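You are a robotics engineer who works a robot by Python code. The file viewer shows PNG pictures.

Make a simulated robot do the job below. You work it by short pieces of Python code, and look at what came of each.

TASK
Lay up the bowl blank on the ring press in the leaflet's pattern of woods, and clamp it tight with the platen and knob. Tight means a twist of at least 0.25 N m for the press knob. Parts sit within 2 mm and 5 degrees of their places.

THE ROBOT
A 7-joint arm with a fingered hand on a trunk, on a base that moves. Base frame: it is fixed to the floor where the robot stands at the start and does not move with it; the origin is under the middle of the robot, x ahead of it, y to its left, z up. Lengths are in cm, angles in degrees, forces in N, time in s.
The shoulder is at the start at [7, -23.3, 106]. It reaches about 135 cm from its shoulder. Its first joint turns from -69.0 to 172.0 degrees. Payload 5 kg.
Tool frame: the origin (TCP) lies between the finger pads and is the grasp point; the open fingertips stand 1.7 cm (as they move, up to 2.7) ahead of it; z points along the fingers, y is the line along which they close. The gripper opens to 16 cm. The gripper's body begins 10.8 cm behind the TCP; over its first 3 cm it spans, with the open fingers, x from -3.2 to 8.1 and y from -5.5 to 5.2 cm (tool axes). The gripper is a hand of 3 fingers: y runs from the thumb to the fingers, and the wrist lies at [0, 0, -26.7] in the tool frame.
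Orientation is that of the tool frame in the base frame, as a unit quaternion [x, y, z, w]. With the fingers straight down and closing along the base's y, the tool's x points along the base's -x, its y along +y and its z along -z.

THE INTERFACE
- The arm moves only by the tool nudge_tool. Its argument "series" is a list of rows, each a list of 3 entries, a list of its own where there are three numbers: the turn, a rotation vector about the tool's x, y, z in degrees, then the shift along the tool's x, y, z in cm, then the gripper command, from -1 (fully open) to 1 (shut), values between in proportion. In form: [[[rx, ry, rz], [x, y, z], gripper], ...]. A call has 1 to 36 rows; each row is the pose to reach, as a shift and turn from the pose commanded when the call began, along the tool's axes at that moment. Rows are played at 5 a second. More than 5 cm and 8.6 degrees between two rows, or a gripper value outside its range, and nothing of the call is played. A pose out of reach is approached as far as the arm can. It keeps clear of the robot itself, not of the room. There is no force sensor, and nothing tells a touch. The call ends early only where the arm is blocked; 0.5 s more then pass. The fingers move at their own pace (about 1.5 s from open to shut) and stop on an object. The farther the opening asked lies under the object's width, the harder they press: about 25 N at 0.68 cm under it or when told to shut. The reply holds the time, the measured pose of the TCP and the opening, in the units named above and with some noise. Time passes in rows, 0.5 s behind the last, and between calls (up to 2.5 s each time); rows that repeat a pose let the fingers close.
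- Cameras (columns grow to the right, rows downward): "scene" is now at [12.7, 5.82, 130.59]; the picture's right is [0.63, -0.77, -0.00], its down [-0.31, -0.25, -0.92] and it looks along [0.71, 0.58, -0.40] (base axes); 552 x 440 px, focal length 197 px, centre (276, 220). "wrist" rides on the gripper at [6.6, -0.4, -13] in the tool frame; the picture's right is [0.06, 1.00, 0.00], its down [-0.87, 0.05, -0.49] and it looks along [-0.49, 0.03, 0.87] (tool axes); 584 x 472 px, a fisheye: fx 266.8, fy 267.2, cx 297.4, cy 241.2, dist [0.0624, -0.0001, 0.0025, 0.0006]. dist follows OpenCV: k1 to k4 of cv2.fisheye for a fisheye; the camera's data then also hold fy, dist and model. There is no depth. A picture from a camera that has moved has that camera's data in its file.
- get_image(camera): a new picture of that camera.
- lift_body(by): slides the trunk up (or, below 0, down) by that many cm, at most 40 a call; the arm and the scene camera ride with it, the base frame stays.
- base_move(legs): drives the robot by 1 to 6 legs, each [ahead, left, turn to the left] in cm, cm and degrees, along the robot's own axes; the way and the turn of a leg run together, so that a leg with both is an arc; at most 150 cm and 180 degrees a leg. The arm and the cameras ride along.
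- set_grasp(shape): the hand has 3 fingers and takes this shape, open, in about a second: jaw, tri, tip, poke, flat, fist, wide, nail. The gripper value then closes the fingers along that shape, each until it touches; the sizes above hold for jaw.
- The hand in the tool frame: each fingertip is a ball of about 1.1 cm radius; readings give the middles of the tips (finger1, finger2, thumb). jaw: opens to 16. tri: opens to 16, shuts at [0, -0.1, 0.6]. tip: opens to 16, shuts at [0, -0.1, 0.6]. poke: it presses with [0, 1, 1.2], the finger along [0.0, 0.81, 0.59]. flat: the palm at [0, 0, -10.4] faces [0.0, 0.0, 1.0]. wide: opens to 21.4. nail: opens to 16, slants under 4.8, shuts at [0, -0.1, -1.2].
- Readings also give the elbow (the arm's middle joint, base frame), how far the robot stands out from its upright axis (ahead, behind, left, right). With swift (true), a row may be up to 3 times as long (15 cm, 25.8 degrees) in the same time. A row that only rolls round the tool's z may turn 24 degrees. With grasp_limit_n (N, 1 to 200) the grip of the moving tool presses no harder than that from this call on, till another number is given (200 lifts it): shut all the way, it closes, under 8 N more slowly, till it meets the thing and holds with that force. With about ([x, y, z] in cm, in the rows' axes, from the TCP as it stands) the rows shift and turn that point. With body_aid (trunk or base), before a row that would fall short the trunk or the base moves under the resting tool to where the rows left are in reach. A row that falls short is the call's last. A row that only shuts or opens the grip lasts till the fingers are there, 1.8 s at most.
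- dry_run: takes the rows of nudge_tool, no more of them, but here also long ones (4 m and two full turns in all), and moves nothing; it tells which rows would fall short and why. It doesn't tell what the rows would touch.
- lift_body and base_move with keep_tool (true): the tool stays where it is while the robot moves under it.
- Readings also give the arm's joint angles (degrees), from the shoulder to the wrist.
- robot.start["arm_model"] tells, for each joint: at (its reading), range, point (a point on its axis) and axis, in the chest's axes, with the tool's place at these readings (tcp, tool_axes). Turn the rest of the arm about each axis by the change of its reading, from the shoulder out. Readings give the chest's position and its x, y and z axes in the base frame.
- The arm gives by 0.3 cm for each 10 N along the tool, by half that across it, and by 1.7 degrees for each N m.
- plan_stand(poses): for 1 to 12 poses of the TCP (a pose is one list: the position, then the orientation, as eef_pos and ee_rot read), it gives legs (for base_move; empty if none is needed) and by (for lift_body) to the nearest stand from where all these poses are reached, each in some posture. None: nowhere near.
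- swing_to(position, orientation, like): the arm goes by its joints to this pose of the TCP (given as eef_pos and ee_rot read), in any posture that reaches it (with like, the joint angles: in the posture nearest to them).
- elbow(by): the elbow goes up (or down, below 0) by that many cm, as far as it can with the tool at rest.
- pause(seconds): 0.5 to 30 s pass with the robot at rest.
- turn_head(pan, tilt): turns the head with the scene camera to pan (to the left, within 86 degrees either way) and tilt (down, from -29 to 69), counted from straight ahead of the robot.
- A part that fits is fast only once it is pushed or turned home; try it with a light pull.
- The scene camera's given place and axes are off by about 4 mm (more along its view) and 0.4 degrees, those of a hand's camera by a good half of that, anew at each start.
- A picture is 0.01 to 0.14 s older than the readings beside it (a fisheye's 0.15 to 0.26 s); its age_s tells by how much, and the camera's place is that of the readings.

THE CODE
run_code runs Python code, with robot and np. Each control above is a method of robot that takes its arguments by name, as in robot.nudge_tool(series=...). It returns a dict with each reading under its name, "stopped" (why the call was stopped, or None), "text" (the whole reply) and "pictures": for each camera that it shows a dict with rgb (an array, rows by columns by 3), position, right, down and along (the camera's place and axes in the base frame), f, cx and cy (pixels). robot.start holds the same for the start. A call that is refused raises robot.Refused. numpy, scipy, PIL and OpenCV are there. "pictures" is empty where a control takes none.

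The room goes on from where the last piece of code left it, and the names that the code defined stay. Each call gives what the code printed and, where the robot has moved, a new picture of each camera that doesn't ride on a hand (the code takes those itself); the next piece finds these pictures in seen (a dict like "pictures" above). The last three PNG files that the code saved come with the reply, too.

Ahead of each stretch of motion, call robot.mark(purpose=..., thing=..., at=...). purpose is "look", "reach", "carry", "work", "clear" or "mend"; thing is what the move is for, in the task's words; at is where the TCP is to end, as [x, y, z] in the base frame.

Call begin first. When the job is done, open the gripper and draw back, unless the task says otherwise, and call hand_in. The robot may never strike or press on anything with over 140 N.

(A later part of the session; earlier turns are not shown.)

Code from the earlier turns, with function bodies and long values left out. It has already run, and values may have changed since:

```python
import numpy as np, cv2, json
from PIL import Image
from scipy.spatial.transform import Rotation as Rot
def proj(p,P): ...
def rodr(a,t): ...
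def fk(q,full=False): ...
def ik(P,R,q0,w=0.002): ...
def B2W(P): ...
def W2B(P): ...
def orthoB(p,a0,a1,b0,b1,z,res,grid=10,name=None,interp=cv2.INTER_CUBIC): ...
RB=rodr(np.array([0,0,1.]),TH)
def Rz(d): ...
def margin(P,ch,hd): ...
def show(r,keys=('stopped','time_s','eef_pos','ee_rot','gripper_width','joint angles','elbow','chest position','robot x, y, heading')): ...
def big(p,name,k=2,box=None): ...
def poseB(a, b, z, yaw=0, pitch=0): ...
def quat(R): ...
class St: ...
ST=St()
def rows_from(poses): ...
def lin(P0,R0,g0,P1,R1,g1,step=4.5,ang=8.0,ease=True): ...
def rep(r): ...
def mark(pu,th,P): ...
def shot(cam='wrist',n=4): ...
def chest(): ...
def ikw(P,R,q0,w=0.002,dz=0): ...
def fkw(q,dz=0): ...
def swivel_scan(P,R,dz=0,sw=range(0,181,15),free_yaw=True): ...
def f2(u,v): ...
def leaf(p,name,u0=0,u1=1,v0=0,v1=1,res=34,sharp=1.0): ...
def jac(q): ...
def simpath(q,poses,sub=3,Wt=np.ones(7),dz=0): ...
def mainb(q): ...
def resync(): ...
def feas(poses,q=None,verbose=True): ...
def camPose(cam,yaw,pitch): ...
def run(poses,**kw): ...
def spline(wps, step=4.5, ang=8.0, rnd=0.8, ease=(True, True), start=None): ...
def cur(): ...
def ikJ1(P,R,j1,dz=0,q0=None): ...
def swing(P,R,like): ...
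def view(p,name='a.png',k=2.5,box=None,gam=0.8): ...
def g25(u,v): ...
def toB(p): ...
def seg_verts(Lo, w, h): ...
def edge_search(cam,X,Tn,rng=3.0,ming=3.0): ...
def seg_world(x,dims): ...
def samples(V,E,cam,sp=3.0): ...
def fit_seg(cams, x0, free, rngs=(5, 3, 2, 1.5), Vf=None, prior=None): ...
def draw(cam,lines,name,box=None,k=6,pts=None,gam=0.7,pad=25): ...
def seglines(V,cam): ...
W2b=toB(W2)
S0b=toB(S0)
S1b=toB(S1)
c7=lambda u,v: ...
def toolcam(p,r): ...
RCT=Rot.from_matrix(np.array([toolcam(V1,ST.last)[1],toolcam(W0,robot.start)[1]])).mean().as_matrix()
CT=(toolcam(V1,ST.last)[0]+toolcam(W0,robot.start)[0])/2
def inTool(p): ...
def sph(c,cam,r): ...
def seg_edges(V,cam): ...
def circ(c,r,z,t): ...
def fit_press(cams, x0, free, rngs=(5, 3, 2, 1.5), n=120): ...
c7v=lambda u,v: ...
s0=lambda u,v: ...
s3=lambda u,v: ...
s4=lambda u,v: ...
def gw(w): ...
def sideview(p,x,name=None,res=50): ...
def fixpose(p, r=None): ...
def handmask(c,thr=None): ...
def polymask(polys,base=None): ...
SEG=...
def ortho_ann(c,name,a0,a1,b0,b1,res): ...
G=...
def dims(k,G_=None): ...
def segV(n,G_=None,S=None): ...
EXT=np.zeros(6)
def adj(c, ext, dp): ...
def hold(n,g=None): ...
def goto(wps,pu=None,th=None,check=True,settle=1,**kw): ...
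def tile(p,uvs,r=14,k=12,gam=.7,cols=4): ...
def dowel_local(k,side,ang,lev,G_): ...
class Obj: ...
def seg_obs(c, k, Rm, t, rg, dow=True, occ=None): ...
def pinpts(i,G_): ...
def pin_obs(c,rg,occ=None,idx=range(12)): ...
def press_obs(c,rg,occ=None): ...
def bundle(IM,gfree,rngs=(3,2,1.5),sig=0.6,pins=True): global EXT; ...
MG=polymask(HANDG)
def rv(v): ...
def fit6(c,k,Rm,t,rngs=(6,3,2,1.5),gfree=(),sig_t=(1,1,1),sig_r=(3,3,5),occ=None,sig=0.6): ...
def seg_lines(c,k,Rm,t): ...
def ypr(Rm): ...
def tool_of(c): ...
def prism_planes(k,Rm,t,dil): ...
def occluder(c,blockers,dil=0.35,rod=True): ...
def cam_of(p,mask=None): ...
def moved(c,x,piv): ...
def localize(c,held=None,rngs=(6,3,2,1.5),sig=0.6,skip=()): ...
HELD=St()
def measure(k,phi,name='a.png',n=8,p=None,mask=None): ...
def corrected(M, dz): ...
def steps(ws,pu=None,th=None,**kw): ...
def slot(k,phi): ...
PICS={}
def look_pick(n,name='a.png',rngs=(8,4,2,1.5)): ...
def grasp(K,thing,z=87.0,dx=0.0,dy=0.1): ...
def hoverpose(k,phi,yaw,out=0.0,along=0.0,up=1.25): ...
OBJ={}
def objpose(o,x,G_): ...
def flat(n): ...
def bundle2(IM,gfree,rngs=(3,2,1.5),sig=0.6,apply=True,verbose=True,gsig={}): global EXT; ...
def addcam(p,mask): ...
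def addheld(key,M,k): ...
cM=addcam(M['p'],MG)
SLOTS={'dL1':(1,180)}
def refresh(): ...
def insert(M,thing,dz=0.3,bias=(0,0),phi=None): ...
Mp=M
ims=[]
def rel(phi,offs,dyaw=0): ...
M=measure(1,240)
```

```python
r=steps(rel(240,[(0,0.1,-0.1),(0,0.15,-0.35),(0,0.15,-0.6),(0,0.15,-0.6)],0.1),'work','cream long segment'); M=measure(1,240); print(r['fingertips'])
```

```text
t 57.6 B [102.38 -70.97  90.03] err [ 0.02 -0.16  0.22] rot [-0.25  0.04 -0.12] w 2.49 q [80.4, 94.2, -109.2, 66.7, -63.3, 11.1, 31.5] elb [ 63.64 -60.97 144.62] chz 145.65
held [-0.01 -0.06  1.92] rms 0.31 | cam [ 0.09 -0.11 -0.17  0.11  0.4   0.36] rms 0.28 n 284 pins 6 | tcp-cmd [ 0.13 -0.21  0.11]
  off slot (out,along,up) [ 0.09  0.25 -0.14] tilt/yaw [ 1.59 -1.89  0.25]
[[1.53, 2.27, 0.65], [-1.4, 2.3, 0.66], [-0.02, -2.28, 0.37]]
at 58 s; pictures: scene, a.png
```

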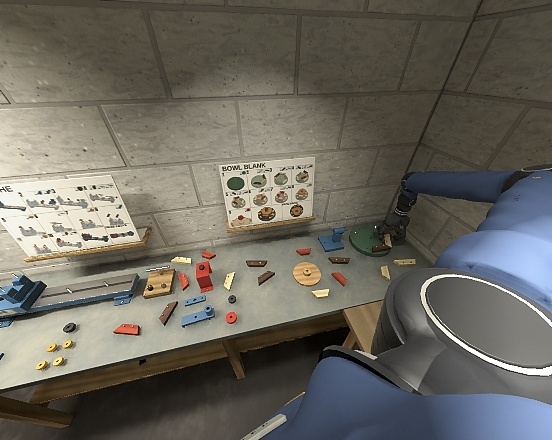

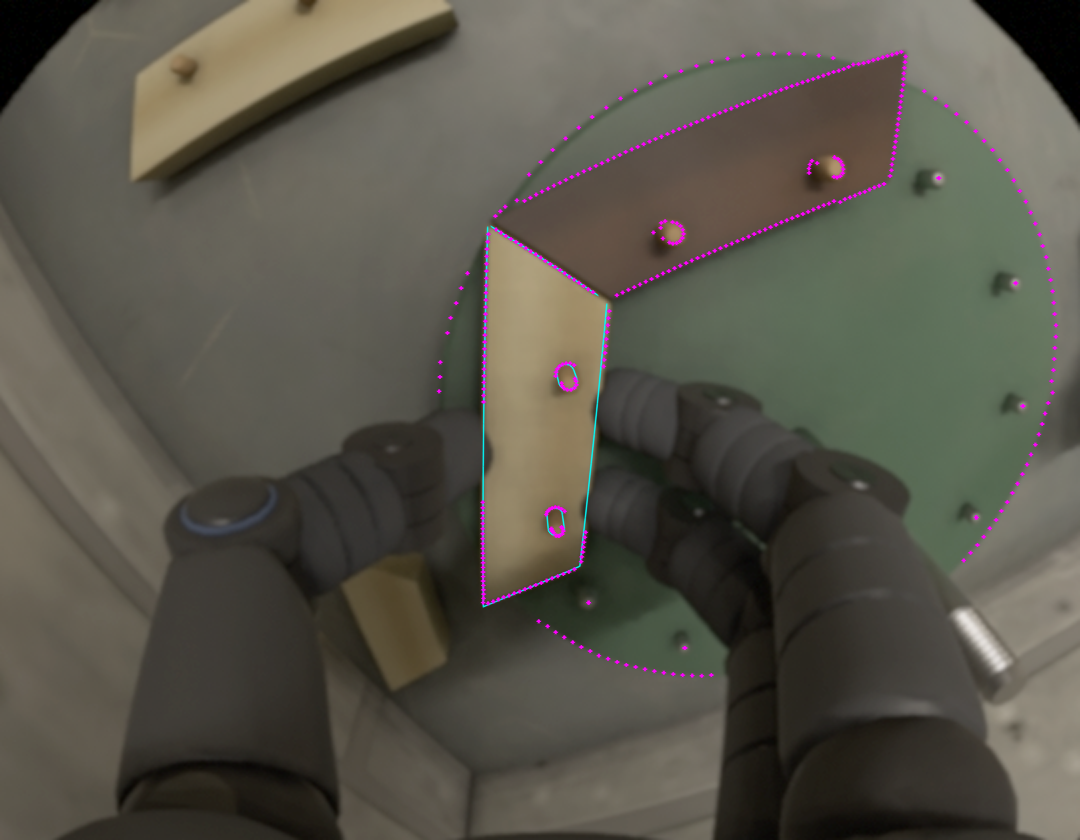

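```python
r=steps(rel(240,[(0,0.02,-0.3),(0,0.02,-0.55),(0,0.02,-0.55),(0,0.02,0.1),(0,0.02,0.42),(0,0.02,0.42),(0,0.02,0.42)]),'work','cream long segment'); M=measure(1,240); print(r['fingertips'],M['Pt'])
```

```text
t 59.3 B [102.44 -70.89  90.17] err [ 0.06 -0.07 -0.06] rot [-0.19  0.13 -0.  ] w 2.48 q [80.2, 94.4, -108.6, 66.9, -63.6, 11.0, 31.4] elb [ 63.52 -60.98 144.29] chz 145.56
held [-0.01 -0.05  1.93] rms 0.29 | cam [-0.02 -0.15  0.01  0.2   0.32  0.32] rms 0.27 n 289 pins 6 | tcp-cmd [ 0.11 -0.2  -0.14]
  off slot (out,along,up) [0.08 0.24 0.03] tilt/yaw [ 1.86 -1.56  0.24]
[[1.53, 2.27, 0.65], [-1.4, 2.3, 0.66], [-0.02, -2.28, 0.37]] [102.49 -71.02  90.1 ]
at 59 s; pictures: scene, a.png
```

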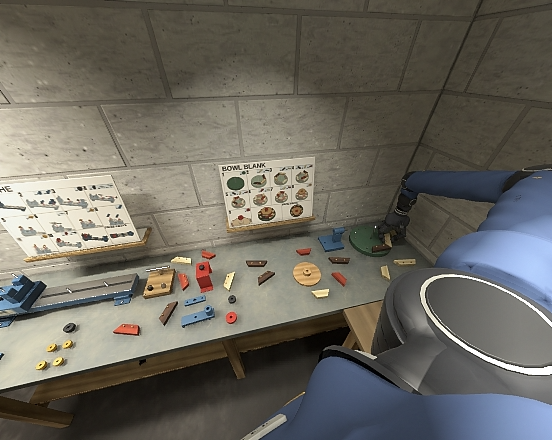

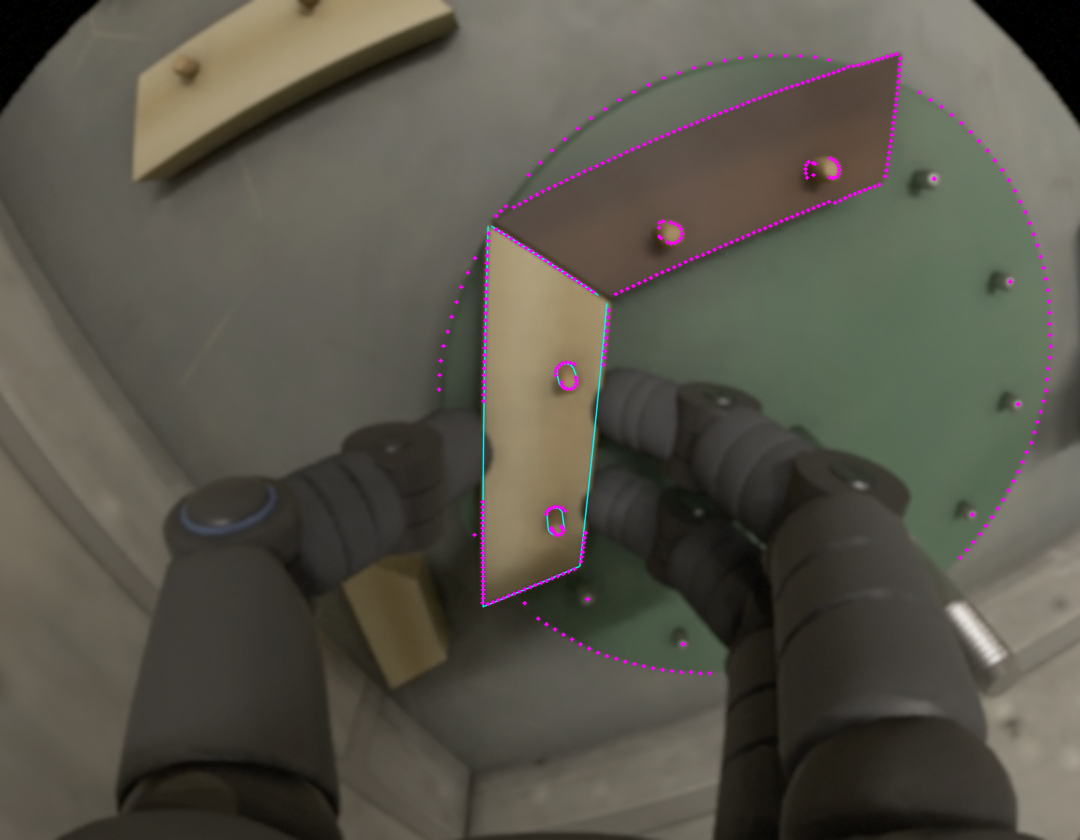

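```python
NEARTOP=[False]
def seg_edges(V,cam):
    C=V.mean(0); out=[]; vis=[]
    for i in range(4):
        j=(i+1)%4; nrm=np.cross(V[j]-V[i],V[i+4]-V[i]); 
        if nrm@(V[i]-C)<0: nrm=-nrm
        vis.append(nrm@(np.array(cam['position'])-V[i])>0)
    uv=proj(cam,V)
    for i in range(4):
        j=(i+1)%4
        if vis[i]:
            mt=proj(cam,(V[i+4]+V[j+4])/2); mb=proj(cam,(V[i]+V[j])/2); t=uv[j+4]-uv[i+4]; t/=np.linalg.norm(t)
            wd=abs((mt-mb)@np.array([-t[1],t[0]]))
            if wd>4.5: out+= [(i+4,j+4),(i,j)]
            elif cam.get('neartop'): out.append((i+4,j+4))
            else: out.append((i,j))
        else: out.append((i+4,j+4))
        if vis[i]!=vis[i-1] and np.linalg.norm(uv[i]-uv[i+4])>8: out.append((i,i+4))
    return out
p=shot(n=24); c=dict(M['c']); c['rgb']=p['rgb']; c['fl']=p['rgb'].astype(np.float32); c['neartop']=True
Rs,ts=slot(1,240)
Rm,t,inf=fit6(c,1,M['R'],M['t'],sig_t=(.5,.5,.5),sig_r=(3,1.5,3)); print(Rs.T@(t-ts),ypr(Rs.T@Rm),inf['rms'],M['Rt'].T@(t-M['Pt']))
draw(c,seg_lines(c,1,Rs,ts+[0,0,.17])+seg_lines(c,1,*slot(1,180)),'a.png',box=(255,70,400,320),k=6);
draw(c,[np.zeros((2,3))],'b.png',box=(255,90,365,180),k=12);
```

```text
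[0.05 0.16 0.14] [ 1.14 -0.79  0.23] 0.25198460103453596 [ 0.07 -0.02  1.82]
at 59 s; pictures: a.png, b.png
```

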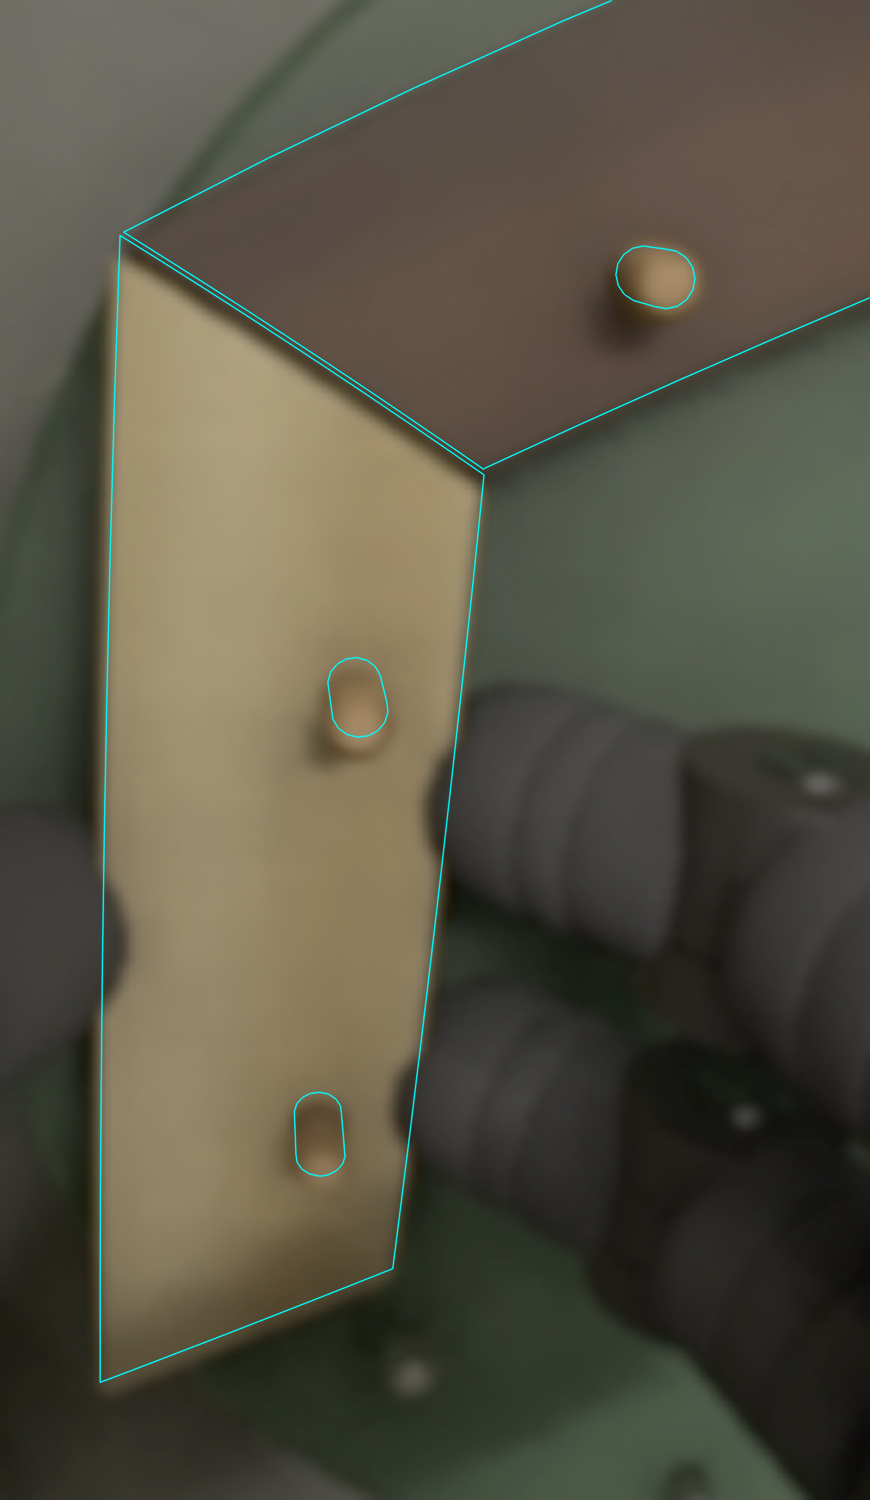

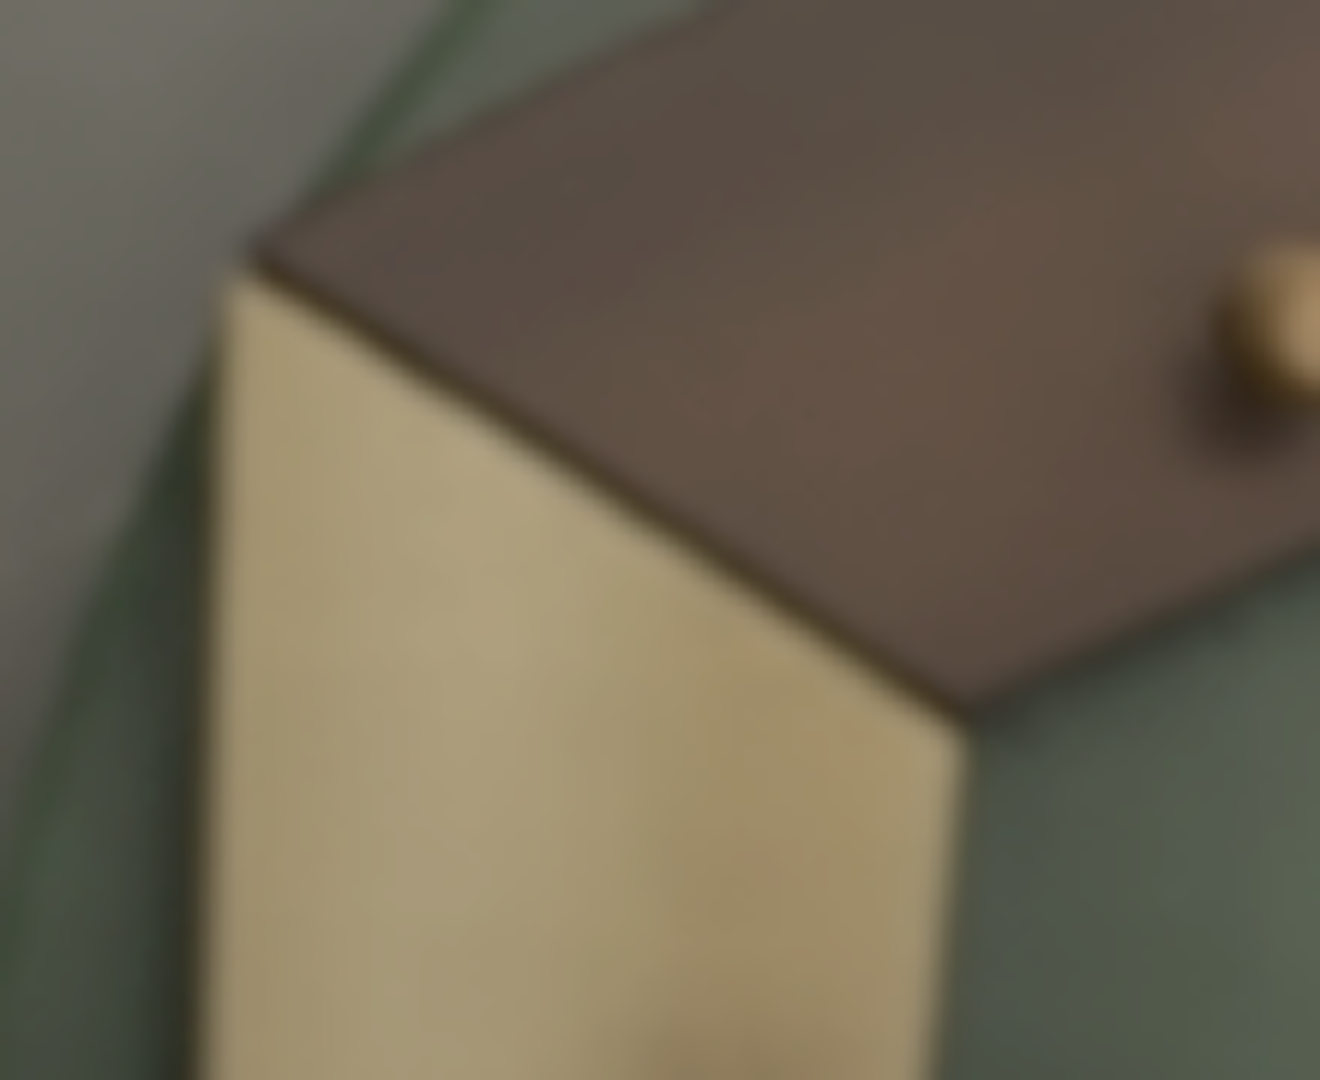

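```python
def measure(k,phi,name='a.png',n=8,p=None,mask=None,neartop=False,keep=False):
    p=p or shot(n=n); c=cam_of(p,mask); Pt,Rt=tool_of(c); c['neartop']=neartop
    Rm,t,i1=fit6(c,k,Rt@HELD.R,Pt+Rt@HELD.t,sig_t=(.5,.5,.5),sig_r=(3,1.0,3)); HELD.R=Rt.T@Rm; HELD.t=Rt.T@(t-Pt); c['neartop']=False
    c2,i2=localize(c,(k,Rm,t)); Pt,Rt=tool_of(c2); Rm=Rt@HELD.R; t=Pt+Rt@HELD.t
    Rs,ts=slot(k,phi); e=ypr(Rs.T@Rm)
    print('held',HELD.t,'rms %.2f'%i1['rms'],'| cam',i2['x'],'rms %.2f n %d pins %d'%(i2['rms'],i2['n'],i2['npin']),'| tcp-cmd',Pt-W2B(ST.P),'tcp z %.2f'%Pt[2])
    print('  off slot (out,along,up)',Rs.T@(t-ts),'tilt/yaw',e)
    if name:
        c2['neartop']=neartop; L=seg_lines(c2,k,Rm,t); c2['neartop']=False
        draw(c2,L,name,box=(30,0,570,420),k=2,pts=np.vstack([i2['m'],i1['m']]))
    return dict(p=p,c=c2,R=Rm,t=t,d=t-ts,e=e,Pt=Pt,Rt=Rt)
r=steps(rel(240,[(0,0,-0.4),(0,0,-0.9),(0,0,-1.3),(0,0,-1.55),(0,0,-1.55)]),'work','cream long segment'); M=measure(1,240,neartop=True); print(r['fingertips'])
```

```text
t 60.3 B [102.45 -70.85  89.68] err [ 0.07 -0.03  1.  ] rot [-0.04 -0.25 -0.12] w 2.63 q [79.3, 93.6, -109.2, 65.9, -62.2, 12.1, 31.5] elb [ 64.6  -61.01 144.74] chz 145.64
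held [ 0.08 -0.05  1.65] rms 0.26 | cam [ 0.18 -0.13 -0.03  0.21  0.31  0.31] rms 0.28 n 288 pins 6 | tcp-cmd [ 0.11 -0.19  1.1 ] tcp z 89.78
  off slot (out,along,up) [ 0.07  0.16 -0.01] tilt/yaw [ 0.58 -0.59  0.25]
[[1.48, 2.22, 0.59], [-1.4, 2.3, 0.66], [-0.02, -2.28, 0.37]]
at 60 s; pictures: scene, a.png
```

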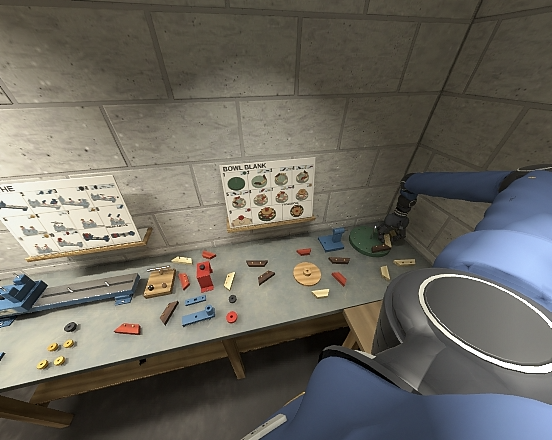

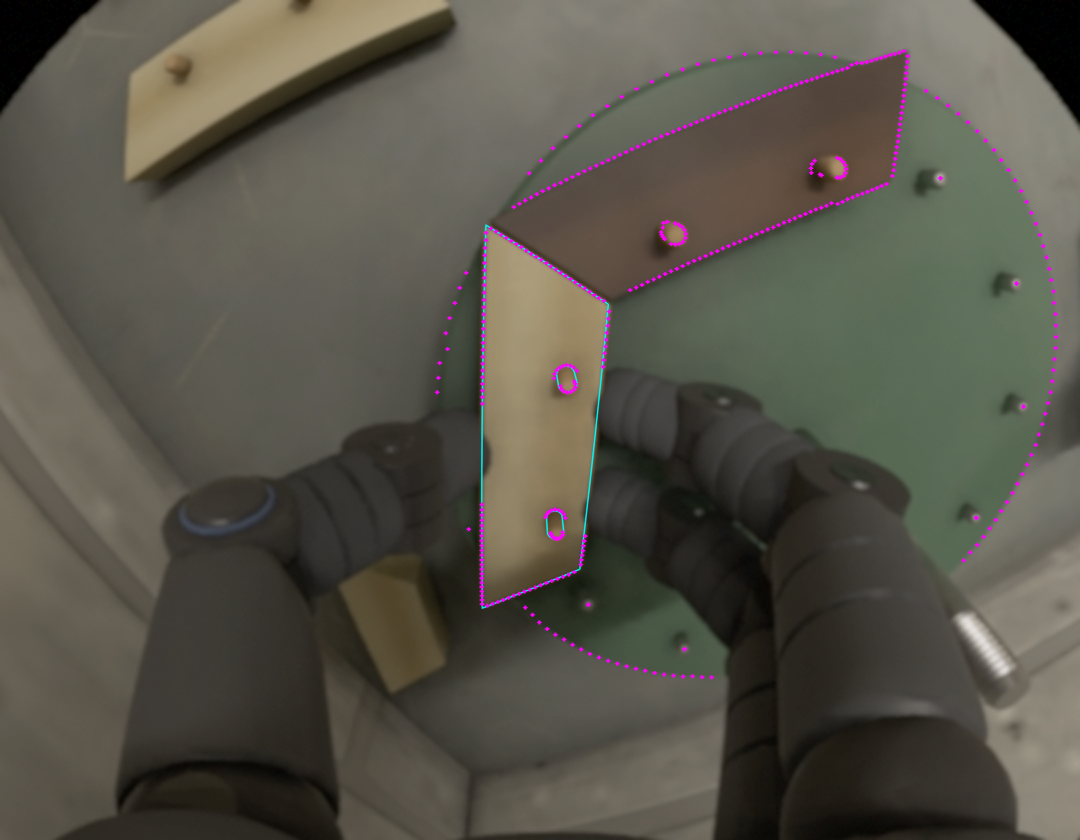

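```python
r=steps(rel(240,[(0,0,0.6),(0,0,1.2),(0,0,1.47),(0,0,1.47),(0,0,1.47)]),'work','cream long segment'); M=measure(1,240,neartop=True); print(r['fingertips'])
```

```text
t 61.5 B [102.46 -70.94  90.16] err [ 0.08 -0.12  0.01] rot [-0.25  0.04 -0.  ] w 2.56 q [79.5, 94.3, -108.1, 66.9, -63.4, 11.1, 31.5] elb [ 63.51 -60.89 144.62] chz 145.64
held [ 0.08 -0.02  1.74] rms 0.25 | cam [ 0.01 -0.17 -0.08  0.2   0.34  0.21] rms 0.28 n 286 pins 6 | tcp-cmd [ 0.12 -0.2  -0.15] tcp z 90.00
  off slot (out,along,up) [0.04 0.16 0.12] tilt/yaw [ 0.81 -0.55  0.32]
[[1.47, 2.26, 0.6], [-1.4, 2.3, 0.66], [-0.02, -2.28, 0.37]]
at 61 s; pictures: scene, a.png
```

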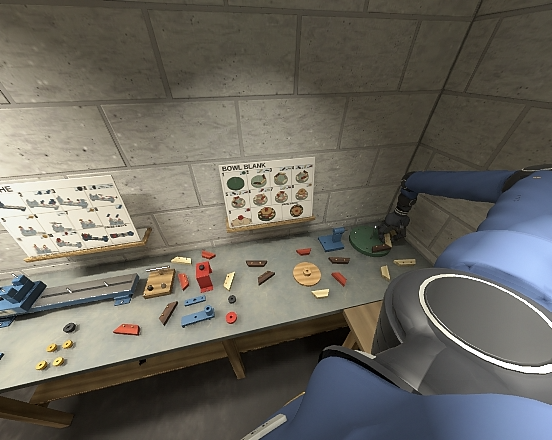

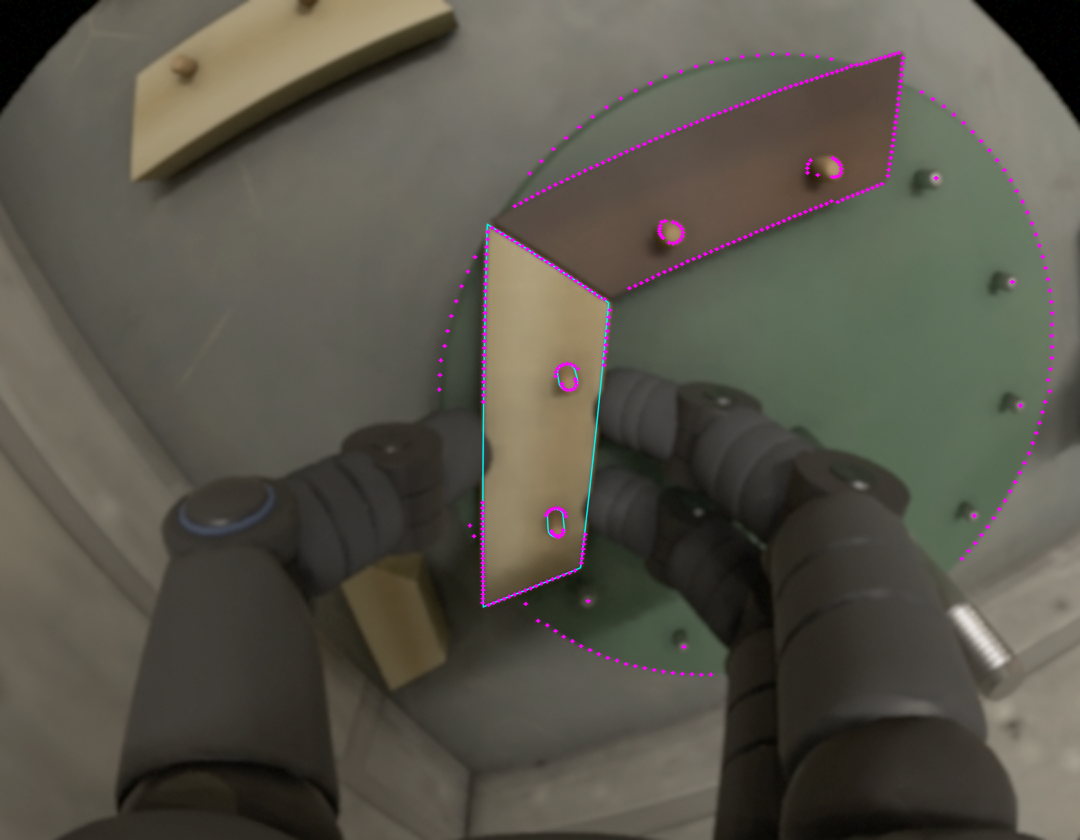

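```python
Mseat=M
r=steps(rel(240,[(0,0,0.4),(0,0,0.9),(0,0,1.25),(0,0,1.25),(0,0,1.25)]),'mend','cream long segment'); M=measure(1,240,neartop=True,name=None)
d=(Mseat['t']-M['t']); print(d); c=np.array(cur())
ws=[c+[d[0],d[1],z,0,0,0] for z in (-0.15,-0.45,-0.8,-1.05,-1.05,-1.05)]
r=steps(ws,'mend','cream long segment'); M=measure(1,240,neartop=True)
```

```text
t 62.6 B [102.55 -70.77  91.46] err [0.17 0.05 0.06] rot [-0.16 -0.03 -0.12] w 2.55 q [79.9, 94.9, -106.5, 67.3, -65.3, 10.3, 31.0] elb [ 63.45 -61.25 144.93] chz 145.64
held [ 0.17 -0.01  1.63] rms 0.23 | cam [ 0.12 -0.28 -0.09  0.14  0.22  0.36] rms 0.23 n 268 pins 5 | tcp-cmd [ 0.17 -0.15 -0.04] tcp z 91.37
  off slot (out,along,up) [-0.04  0.09  1.6 ] tilt/yaw [ 0.43 -0.71  0.05]
[ 0.02 -0.11 -1.48]
t 63.9 B [102.52 -70.85  90.32] err [ 0.12  0.08 -0.03] rot [-0.25  0.04 -0.12] w 2.55 q [79.0, 94.4, -107.4, 66.9, -63.7, 11.1, 31.4] elb [ 63.54 -61.13 144.6 ] chz 145.64
held [ 0.08 -0.    1.73] rms 0.24 | cam [ 0.04 -0.17 -0.    0.18  0.34  0.33] rms 0.25 n 279 pins 6 | tcp-cmd [ 0.09 -0.1  -0.07] tcp z 90.28
  off slot (out,along,up) [0.04 0.15 0.42] tilt/yaw [ 0.76 -0.43  0.17]
at 64 s; pictures: scene, a.png
```

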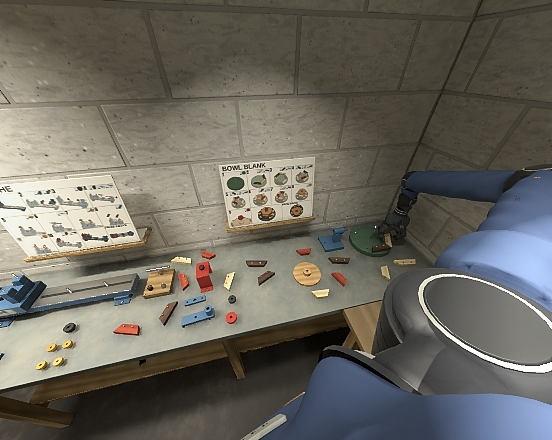

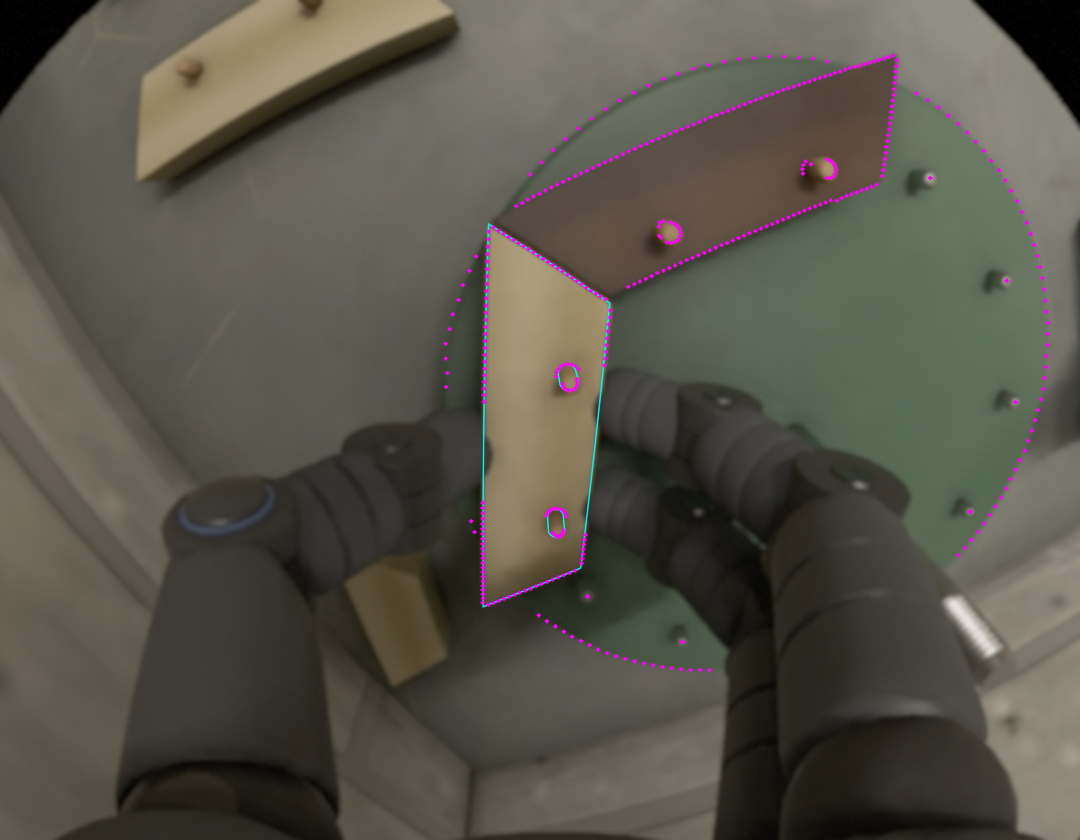

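```python
r=steps(rel(240,[(0,-0.02,-0.3),(0,-0.02,-0.7),(0,-0.02,-1.2),(0,-0.02,-1.2),(0,-0.02,-1.2),(0,-0.02,-0.7),(0,-0.02,-0.4),(0,-0.02,-0.33),(0,-0.02,-0.33)]),'work','cream long segment'); M=measure(1,240,neartop=True,name=None)
r=steps(rel(240,[(0,0,0.15),(0,0,0.15)]),'work','cream long segment'); M=measure(1,240,neartop=True,name=None)
```

```text
t 65.8 B [102.44 -70.8   89.95] err [ 0.06  0.12 -0.07] rot [-0.16 -0.03 -0.12] w 2.56 q [78.3, 94.2, -107.4, 66.8, -63.1, 11.4, 31.6] elb [ 63.7  -60.84 144.8 ] chz 145.63
held [ 0.08 -0.01  1.73] rms 0.24 | cam [ 0.12 -0.07  0.04  0.23  0.26  0.33] rms 0.27 n 289 pins 6 | tcp-cmd [ 0.1  -0.12 -0.14] tcp z 89.88
  off slot (out,along,up) [0.05 0.16 0.02] tilt/yaw [ 0.74 -0.2   0.18]
t 66.3 B [102.42 -70.81  90.22] err [0.04 0.11 0.05] rot [-0.25  0.04 -0.  ] w 2.56 q [78.4, 94.3, -107.1, 67.0, -63.3, 11.2, 31.6] elb [ 63.65 -61.31 144.95] chz 145.64
held [ 0.06 -0.01  1.75] rms 0.25 | cam [-0.03 -0.14 -0.25  0.13  0.34  0.3 ] rms 0.26 n 283 pins 6 | tcp-cmd [ 0.09 -0.1  -0.25] tcp z 89.92
  off slot (out,along,up) [0.04 0.16 0.04] tilt/yaw [ 1.05 -0.27  0.26]
at 66 s; pictures: scene
```

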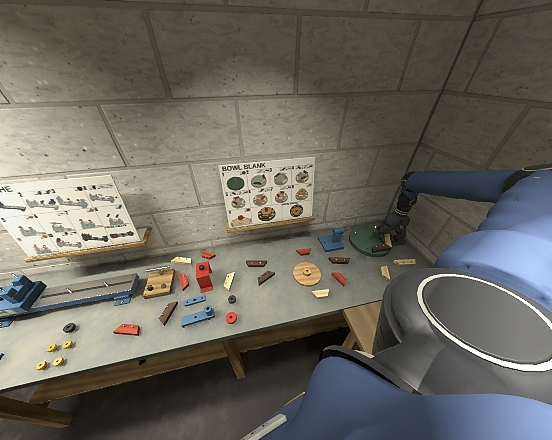

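```python
r=steps(rel(240,[(0,0,0.12)]*4),'work','cream long segment'); M=measure(1,240,neartop=True,name=None)
```

```text
t 67.2 B [102.42 -70.91  90.31] err [0.04 0.01 0.02] rot [-0.25  0.04 -0.  ] w 2.56 q [78.4, 94.4, -107.1, 67.0, -63.4, 11.1, 31.6] elb [ 63.82 -61.08 144.69] chz 145.64
held [ 0.07 -0.01  1.74] rms 0.25 | cam [-0.06 -0.14 -0.07  0.19  0.35  0.39] rms 0.27 n 284 pins 6 | tcp-cmd [ 0.09 -0.09 -0.15] tcp z 90.14
  off slot (out,along,up) [0.03 0.15 0.27] tilt/yaw [ 1.21 -0.33  0.39]
at 67 s; pictures: scene
```

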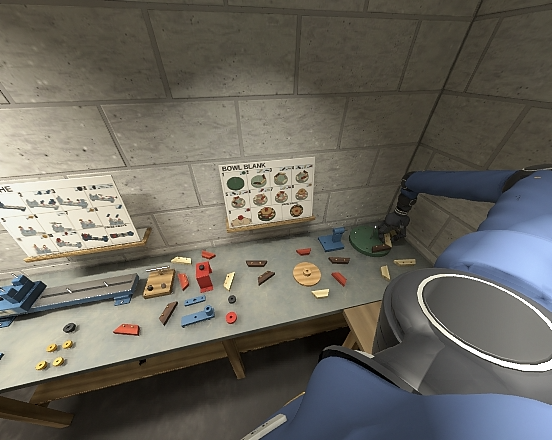

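```python
def release(thing,phi,dz0=0.0,w=4.2):
    c=np.array(cur()); g=gw(w); a=c.copy(); a[2]+=dz0; b=a.copy(); b[5]=g
    return steps([a,b,b],'clear',thing)
r=steps(rel(240,[(0,0,-0.35),(0,0,-0.65),(0,0,-0.65),(0,0,-0.65),(0,0,-0.65)]),'work','cream long segment'); M=measure(1,240,neartop=True,name=None)
cS=addcam(M['p'],MG); cS['neartop']=True; cS['dp']=np.array([0.05,-0.1,-0.1,0,0,0.])
OBJ['P240']=dict(k=1,slot=240,sig=np.array([.02,.02,.02,.15,.15,.1]),x=np.zeros(6)); SLOTS['cL1']=(1,240)
release('cream long segment',240,0.4)
c=cur(); s=SEG['dL2']; go=gw(4.6); y=s[2]-90
wps=[(c[0],c[1],95,c[3],0,c[5]),(94,-68,96.5,-45,0,go),(91,-52,96.5,-80,0,go),(s[0]-2,s[1],95,y,0,go),(s[0],s[1],90.5,y,0,go)]
feas(spline([c]+wps));
```

```text
t 68.3 B [102.57 -70.83  89.78] err [0.19 0.09 0.14] rot [ 0.09 -0.07 -0.12] w 2.56 q [78.0, 94.1, -107.4, 66.6, -62.7, 11.7, 31.6] elb [ 63.95 -61.17 144.93] chz 145.6
held [ 0.07 -0.02  1.7 ] rms 0.26 | cam [-0.02  0.01  0.12  0.15  0.27  0.39] rms 0.26 n 294 pins 6 | tcp-cmd [ 0.09 -0.09  0.2 ] tcp z 89.84
  off slot (out,along,up) [0.04 0.15 0.  ] tilt/yaw [ 0.68 -0.03  0.36]
t 69.8 B [102.52 -70.8   89.96] err [ 0.14  0.12 -0.08] rot [ 0.    0.   -0.12] w 4.2 q [78.1, 94.2, -107.1, 66.9, -63.1, 11.4, 31.7] elb [ 63.92 -61.03 144.68] chz 145.64
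n 14 maxerr 0.00 min margins [ 90.  40.  42.  36.  14. 105.  30.] end [ 74.  93. -99. 105. -66.  -6. 142.]
at 70 s; pictures: scene
```

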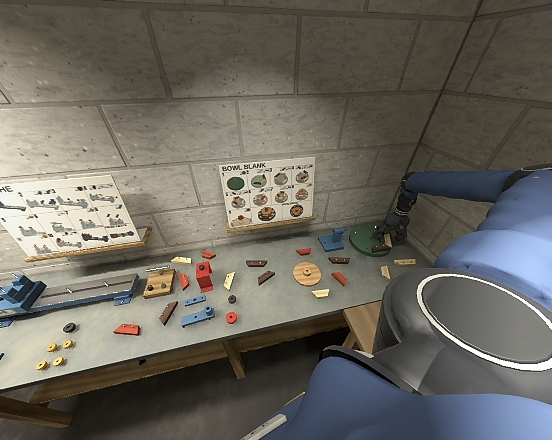

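```python
def hand_spheres(w,held=None):
    I=lambda a:np.interp(w,[2.7,6.3,16],a); S=[]
    def chain(pts,rs):
        for (p,q,r1,r2) in zip(pts[:-1],pts[1:],rs[:-1],rs[1:]):
            for t in np.linspace(0,1,5): S.append([*(np.array(p)*(1-t)+np.array(q)*t),r1*(1-t)+r2*t])
    chain([(0,-w/2-1.15,.5),(0,I([-3.5,-5.1,-8.9]),-2.4),(0,I([-6.1,-6.9,-7]),-5.5),(0,-3.7,-11.5)],[1.15,1.2,1.25,1.35])
    for x in (-1.5,1.5): chain([(x,w/2+1.05,.6),(x,I([4.3,5.3,8.9]),-1.8),(x,I([5.85,6.35,6.8]),-5.4),(x,3.5,-11.5)],[1.0,1.1,1.15,1.25])
    for y in (-2.5,0,2.4): S.append([0,y,-13.7,3.2])
    for z in (-17,-20,-23): S.append([0,0,z,3.9])
    S+=[[0,0,-26.7,4.9],[6.6,-.4,-13.9,1.8],[4.5,-.4,-14.5,1.3]]
    if held:
        L,w_,h=dims(held)
        for x in np.linspace(-L/2+1.6,L/2-1.6,5): S.append([x,0,0.3,1.55])
    return np.array(S)
BOX={'backwall':(123.5,140,-100,150,0,200),'sidewall':(0,140,-100,-86.5,0,200),'shelf':(110.5,124,-29,15.7,103.5,106.5),'leaflet':(113,124,-28,14.5,106,136),'brackets':(116,124,-24,10,99,104),
'shelf2':(110.5,124,44,110,103.5,106.5),'leaflet2':(113,124,48,110,106,136),'blue':(108.5,113.2,-46.5,-40,85,97),'bluetip':(110,111.6,-50,-46,94.5,96),'bluebase':(102.7,115.5,-46,-34.3,85,87),
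'red':(96,106,25,31.5,85,100),'redfoot':(93.3,96,25,31.5,85,86.5),'block':(96,110,43.5,55,85,88),'rest':(107.5,110.5,44,54,85,93.5),'lathe':(95,113,59,130,85,92),'banjo':(79.5,86,23.5,37,85,86.7),'banjopost':(82.5,86,23.5,27.5,85,90),'box':(50,70,-72,-48,85,93)}
def boxlines(b):
    V=np.array([[b[i],b[2+j],b[4+k]] for i in (0,1) for j in (0,1) for k in (0,1)],float)
    return [np.linspace(V[i],V[j],8) for i in range(8) for j in range(i) if bin(i^j).count('1')==1]
L=sum([boxlines(b) for n,b in BOX.items() if 'wall' not in n and n not in('lathe','leaflet2','box')],[])
draw(S1b,L,'a.png',box=(40,100,340,280),k=5); draw(W2b,L,'b.png',box=(100,150,400,340),k=5); draw(S0b,L,'c.png',box=(120,150,400,270),k=5);
```

```text
at 70 s; pictures: a.png, b.png, c.png
```

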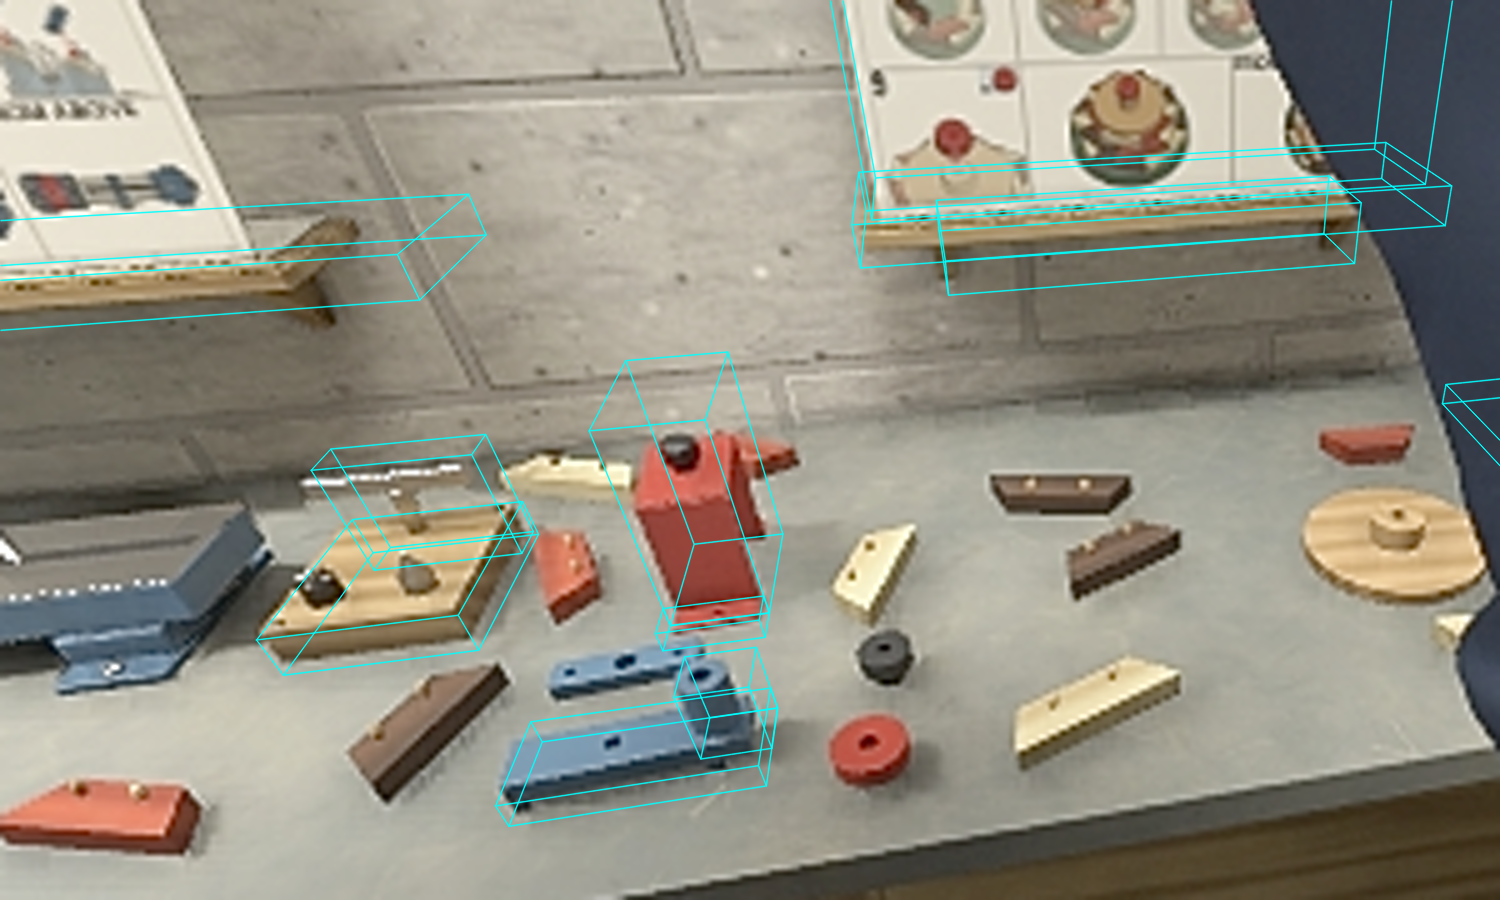

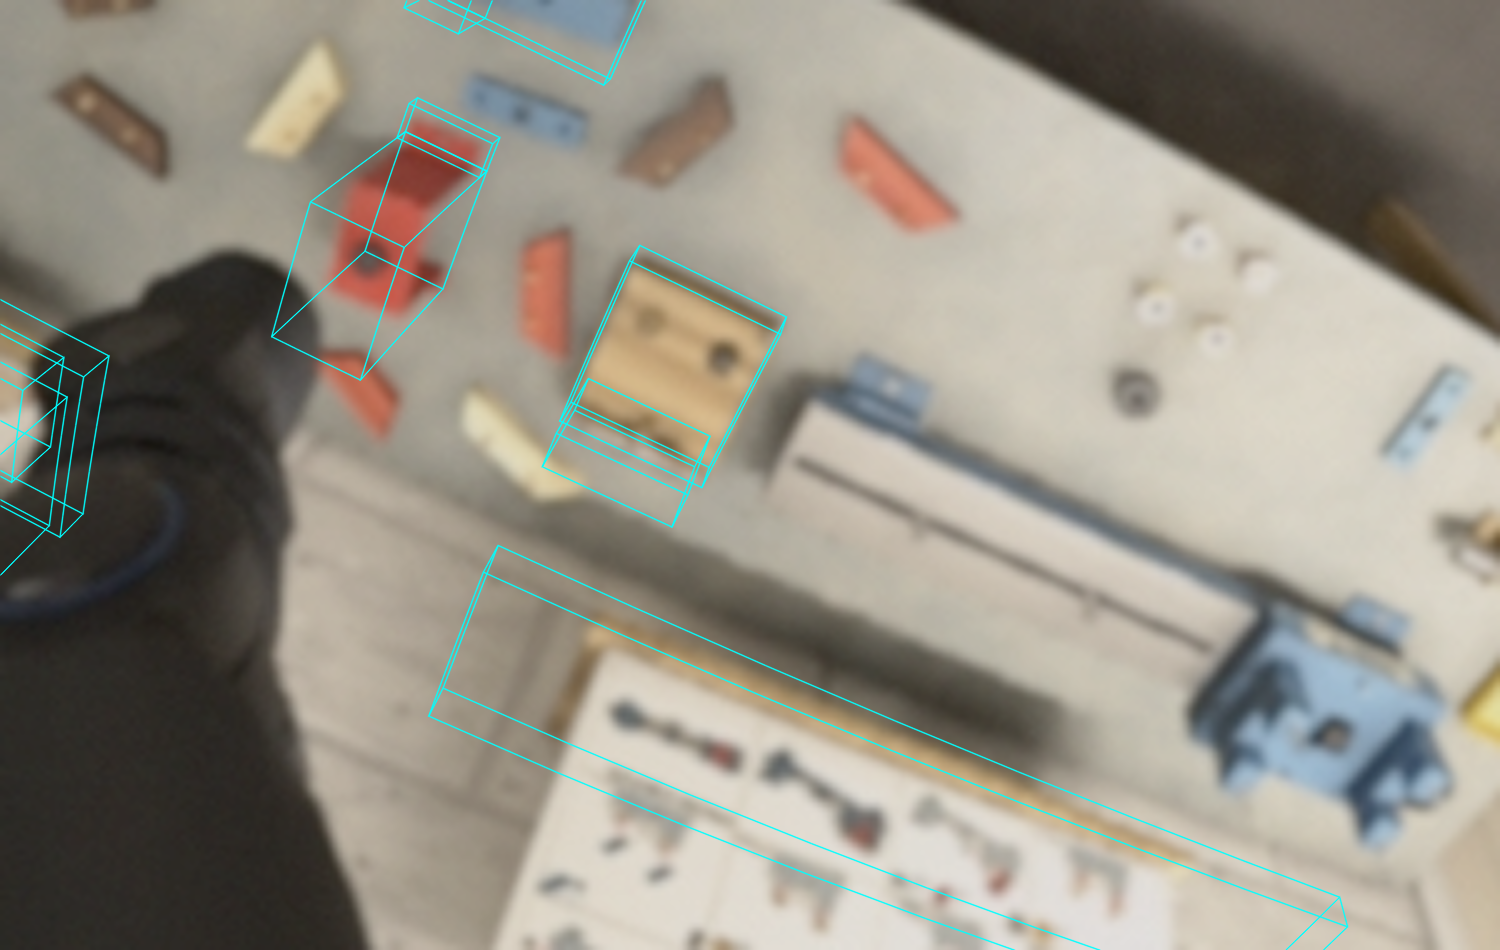

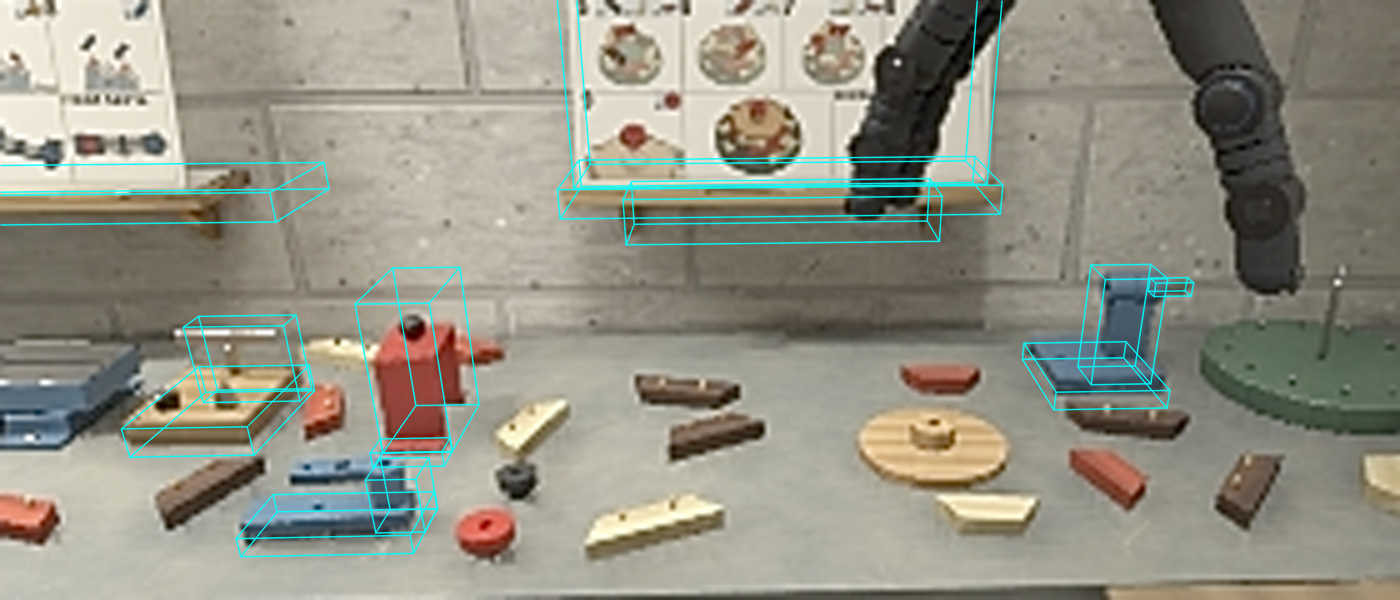

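```python
BOX['red']=(95,104.5,25,30.8,85,97.5); BOX['shelf2']=(111.5,124,53,110,103.5,106.5); BOX['leaflet2']=(113,124,55,110,106,136); BOX['shelf']=(111.3,124,-29,15.7,104,106.5); BOX['rest']=(106,109.5,44.5,54.5,85,92.5)
def clear(path,held=None,w=None,thr=2.5):
    best={}; prev=(ST.P,ST.R,ST.g)
    for n,(P,R,g) in enumerate(path):
        for t in (0.34,0.67,1):
            Pb=W2B(prev[0]*(1-t)+P*t); Rb=RB.T@prev[1]@Rot.from_rotvec(t*Rot.from_matrix(prev[1].T@R).as_rotvec()).as_matrix()
            S=hand_spheres(w or max(2.7,8*(1-g)),held); X=S[:,:3]@Rb.T+Pb
            D={k:(np.linalg.norm(np.maximum(0,np.maximum(np.array(b[0::2])-X,X-np.array(b[1::2]))),axis=1)-S[:,3]).min() for k,b in BOX.items()}
            D['rod']=(np.hypot(np.hypot(X[:,0]-G['pa'],X[:,1]-G['pb']),np.maximum(0,X[:,2]-98.4))-0.42-S[:,3]).min()
            for k,v in D.items():
                if k not in best or v<best[k][0]: best[k]=(round(float(v),2),n)
        prev=(P,R,g)
    out={k:v for k,v in best.items() if v[0]<thr}; print('clearance',out,'rows',len(path)); return min(v[0] for v in best.values())
def goto(wps,pu=None,th=None,check=True,settle=2,held=None,minclear=0.2,dry=False,**kw):
    sp={k:kw.pop(k) for k in ('step','ang','rnd') if k in kw}
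    path=spline([cur()]+[list(w) for w in wps],**sp); path+=[path[-1]]*settle
    if check:
        m=clear(path,held); feas(path)
        d=robot.dry_run(series=rows_from(path[:36]))
        if 'every row is in reach' not in d['text']: print(d['text']); raise RuntimeError('dry run')
        if m<minclear: raise RuntimeError('clearance')
    if dry: return
    if pu: mark(pu,th,path[-1][0])
    r=run(path,**kw); ST.yaw=wps[-1][3]; rep(r)
    if ST.bad: raise RuntimeError('short')
    return r
r=goto(wps,'reach','second dark segment',step=4.2,rnd=0.8)
K=look_pick('dL2')
```

```text
clearance {'bluebase': (2.45, 15), 'rod': (1.2, 0)} rows 16
n 16 maxerr 0.00 min margins [ 90.  40.  41.  36.  14. 105.  30.] end [ 74.  93. -99. 105. -66.  -6. 142.]
t 73.2 B [ 97.27 -39.64  90.53] err [0.07 0.13 0.03] rot [-0.17  0.19  0.03] w 4.53 q [83.0, 93.6, -107.0, 105.1, -66.8, -6.0, 141.7] elb [ 64.66 -60.98 144.2 ] chz 145.37
dL2 at [ 97.05 -39.98  85.06] [  0.01  -0.02 -16.  ] rms 0.26 n 155 sd [0.01 0.01 0.03] tcp-cmd [ 0.19  0.07 -0.11] in tool [-0.35 -0.26  5.33]
at 73 s; pictures: scene, a.png
```

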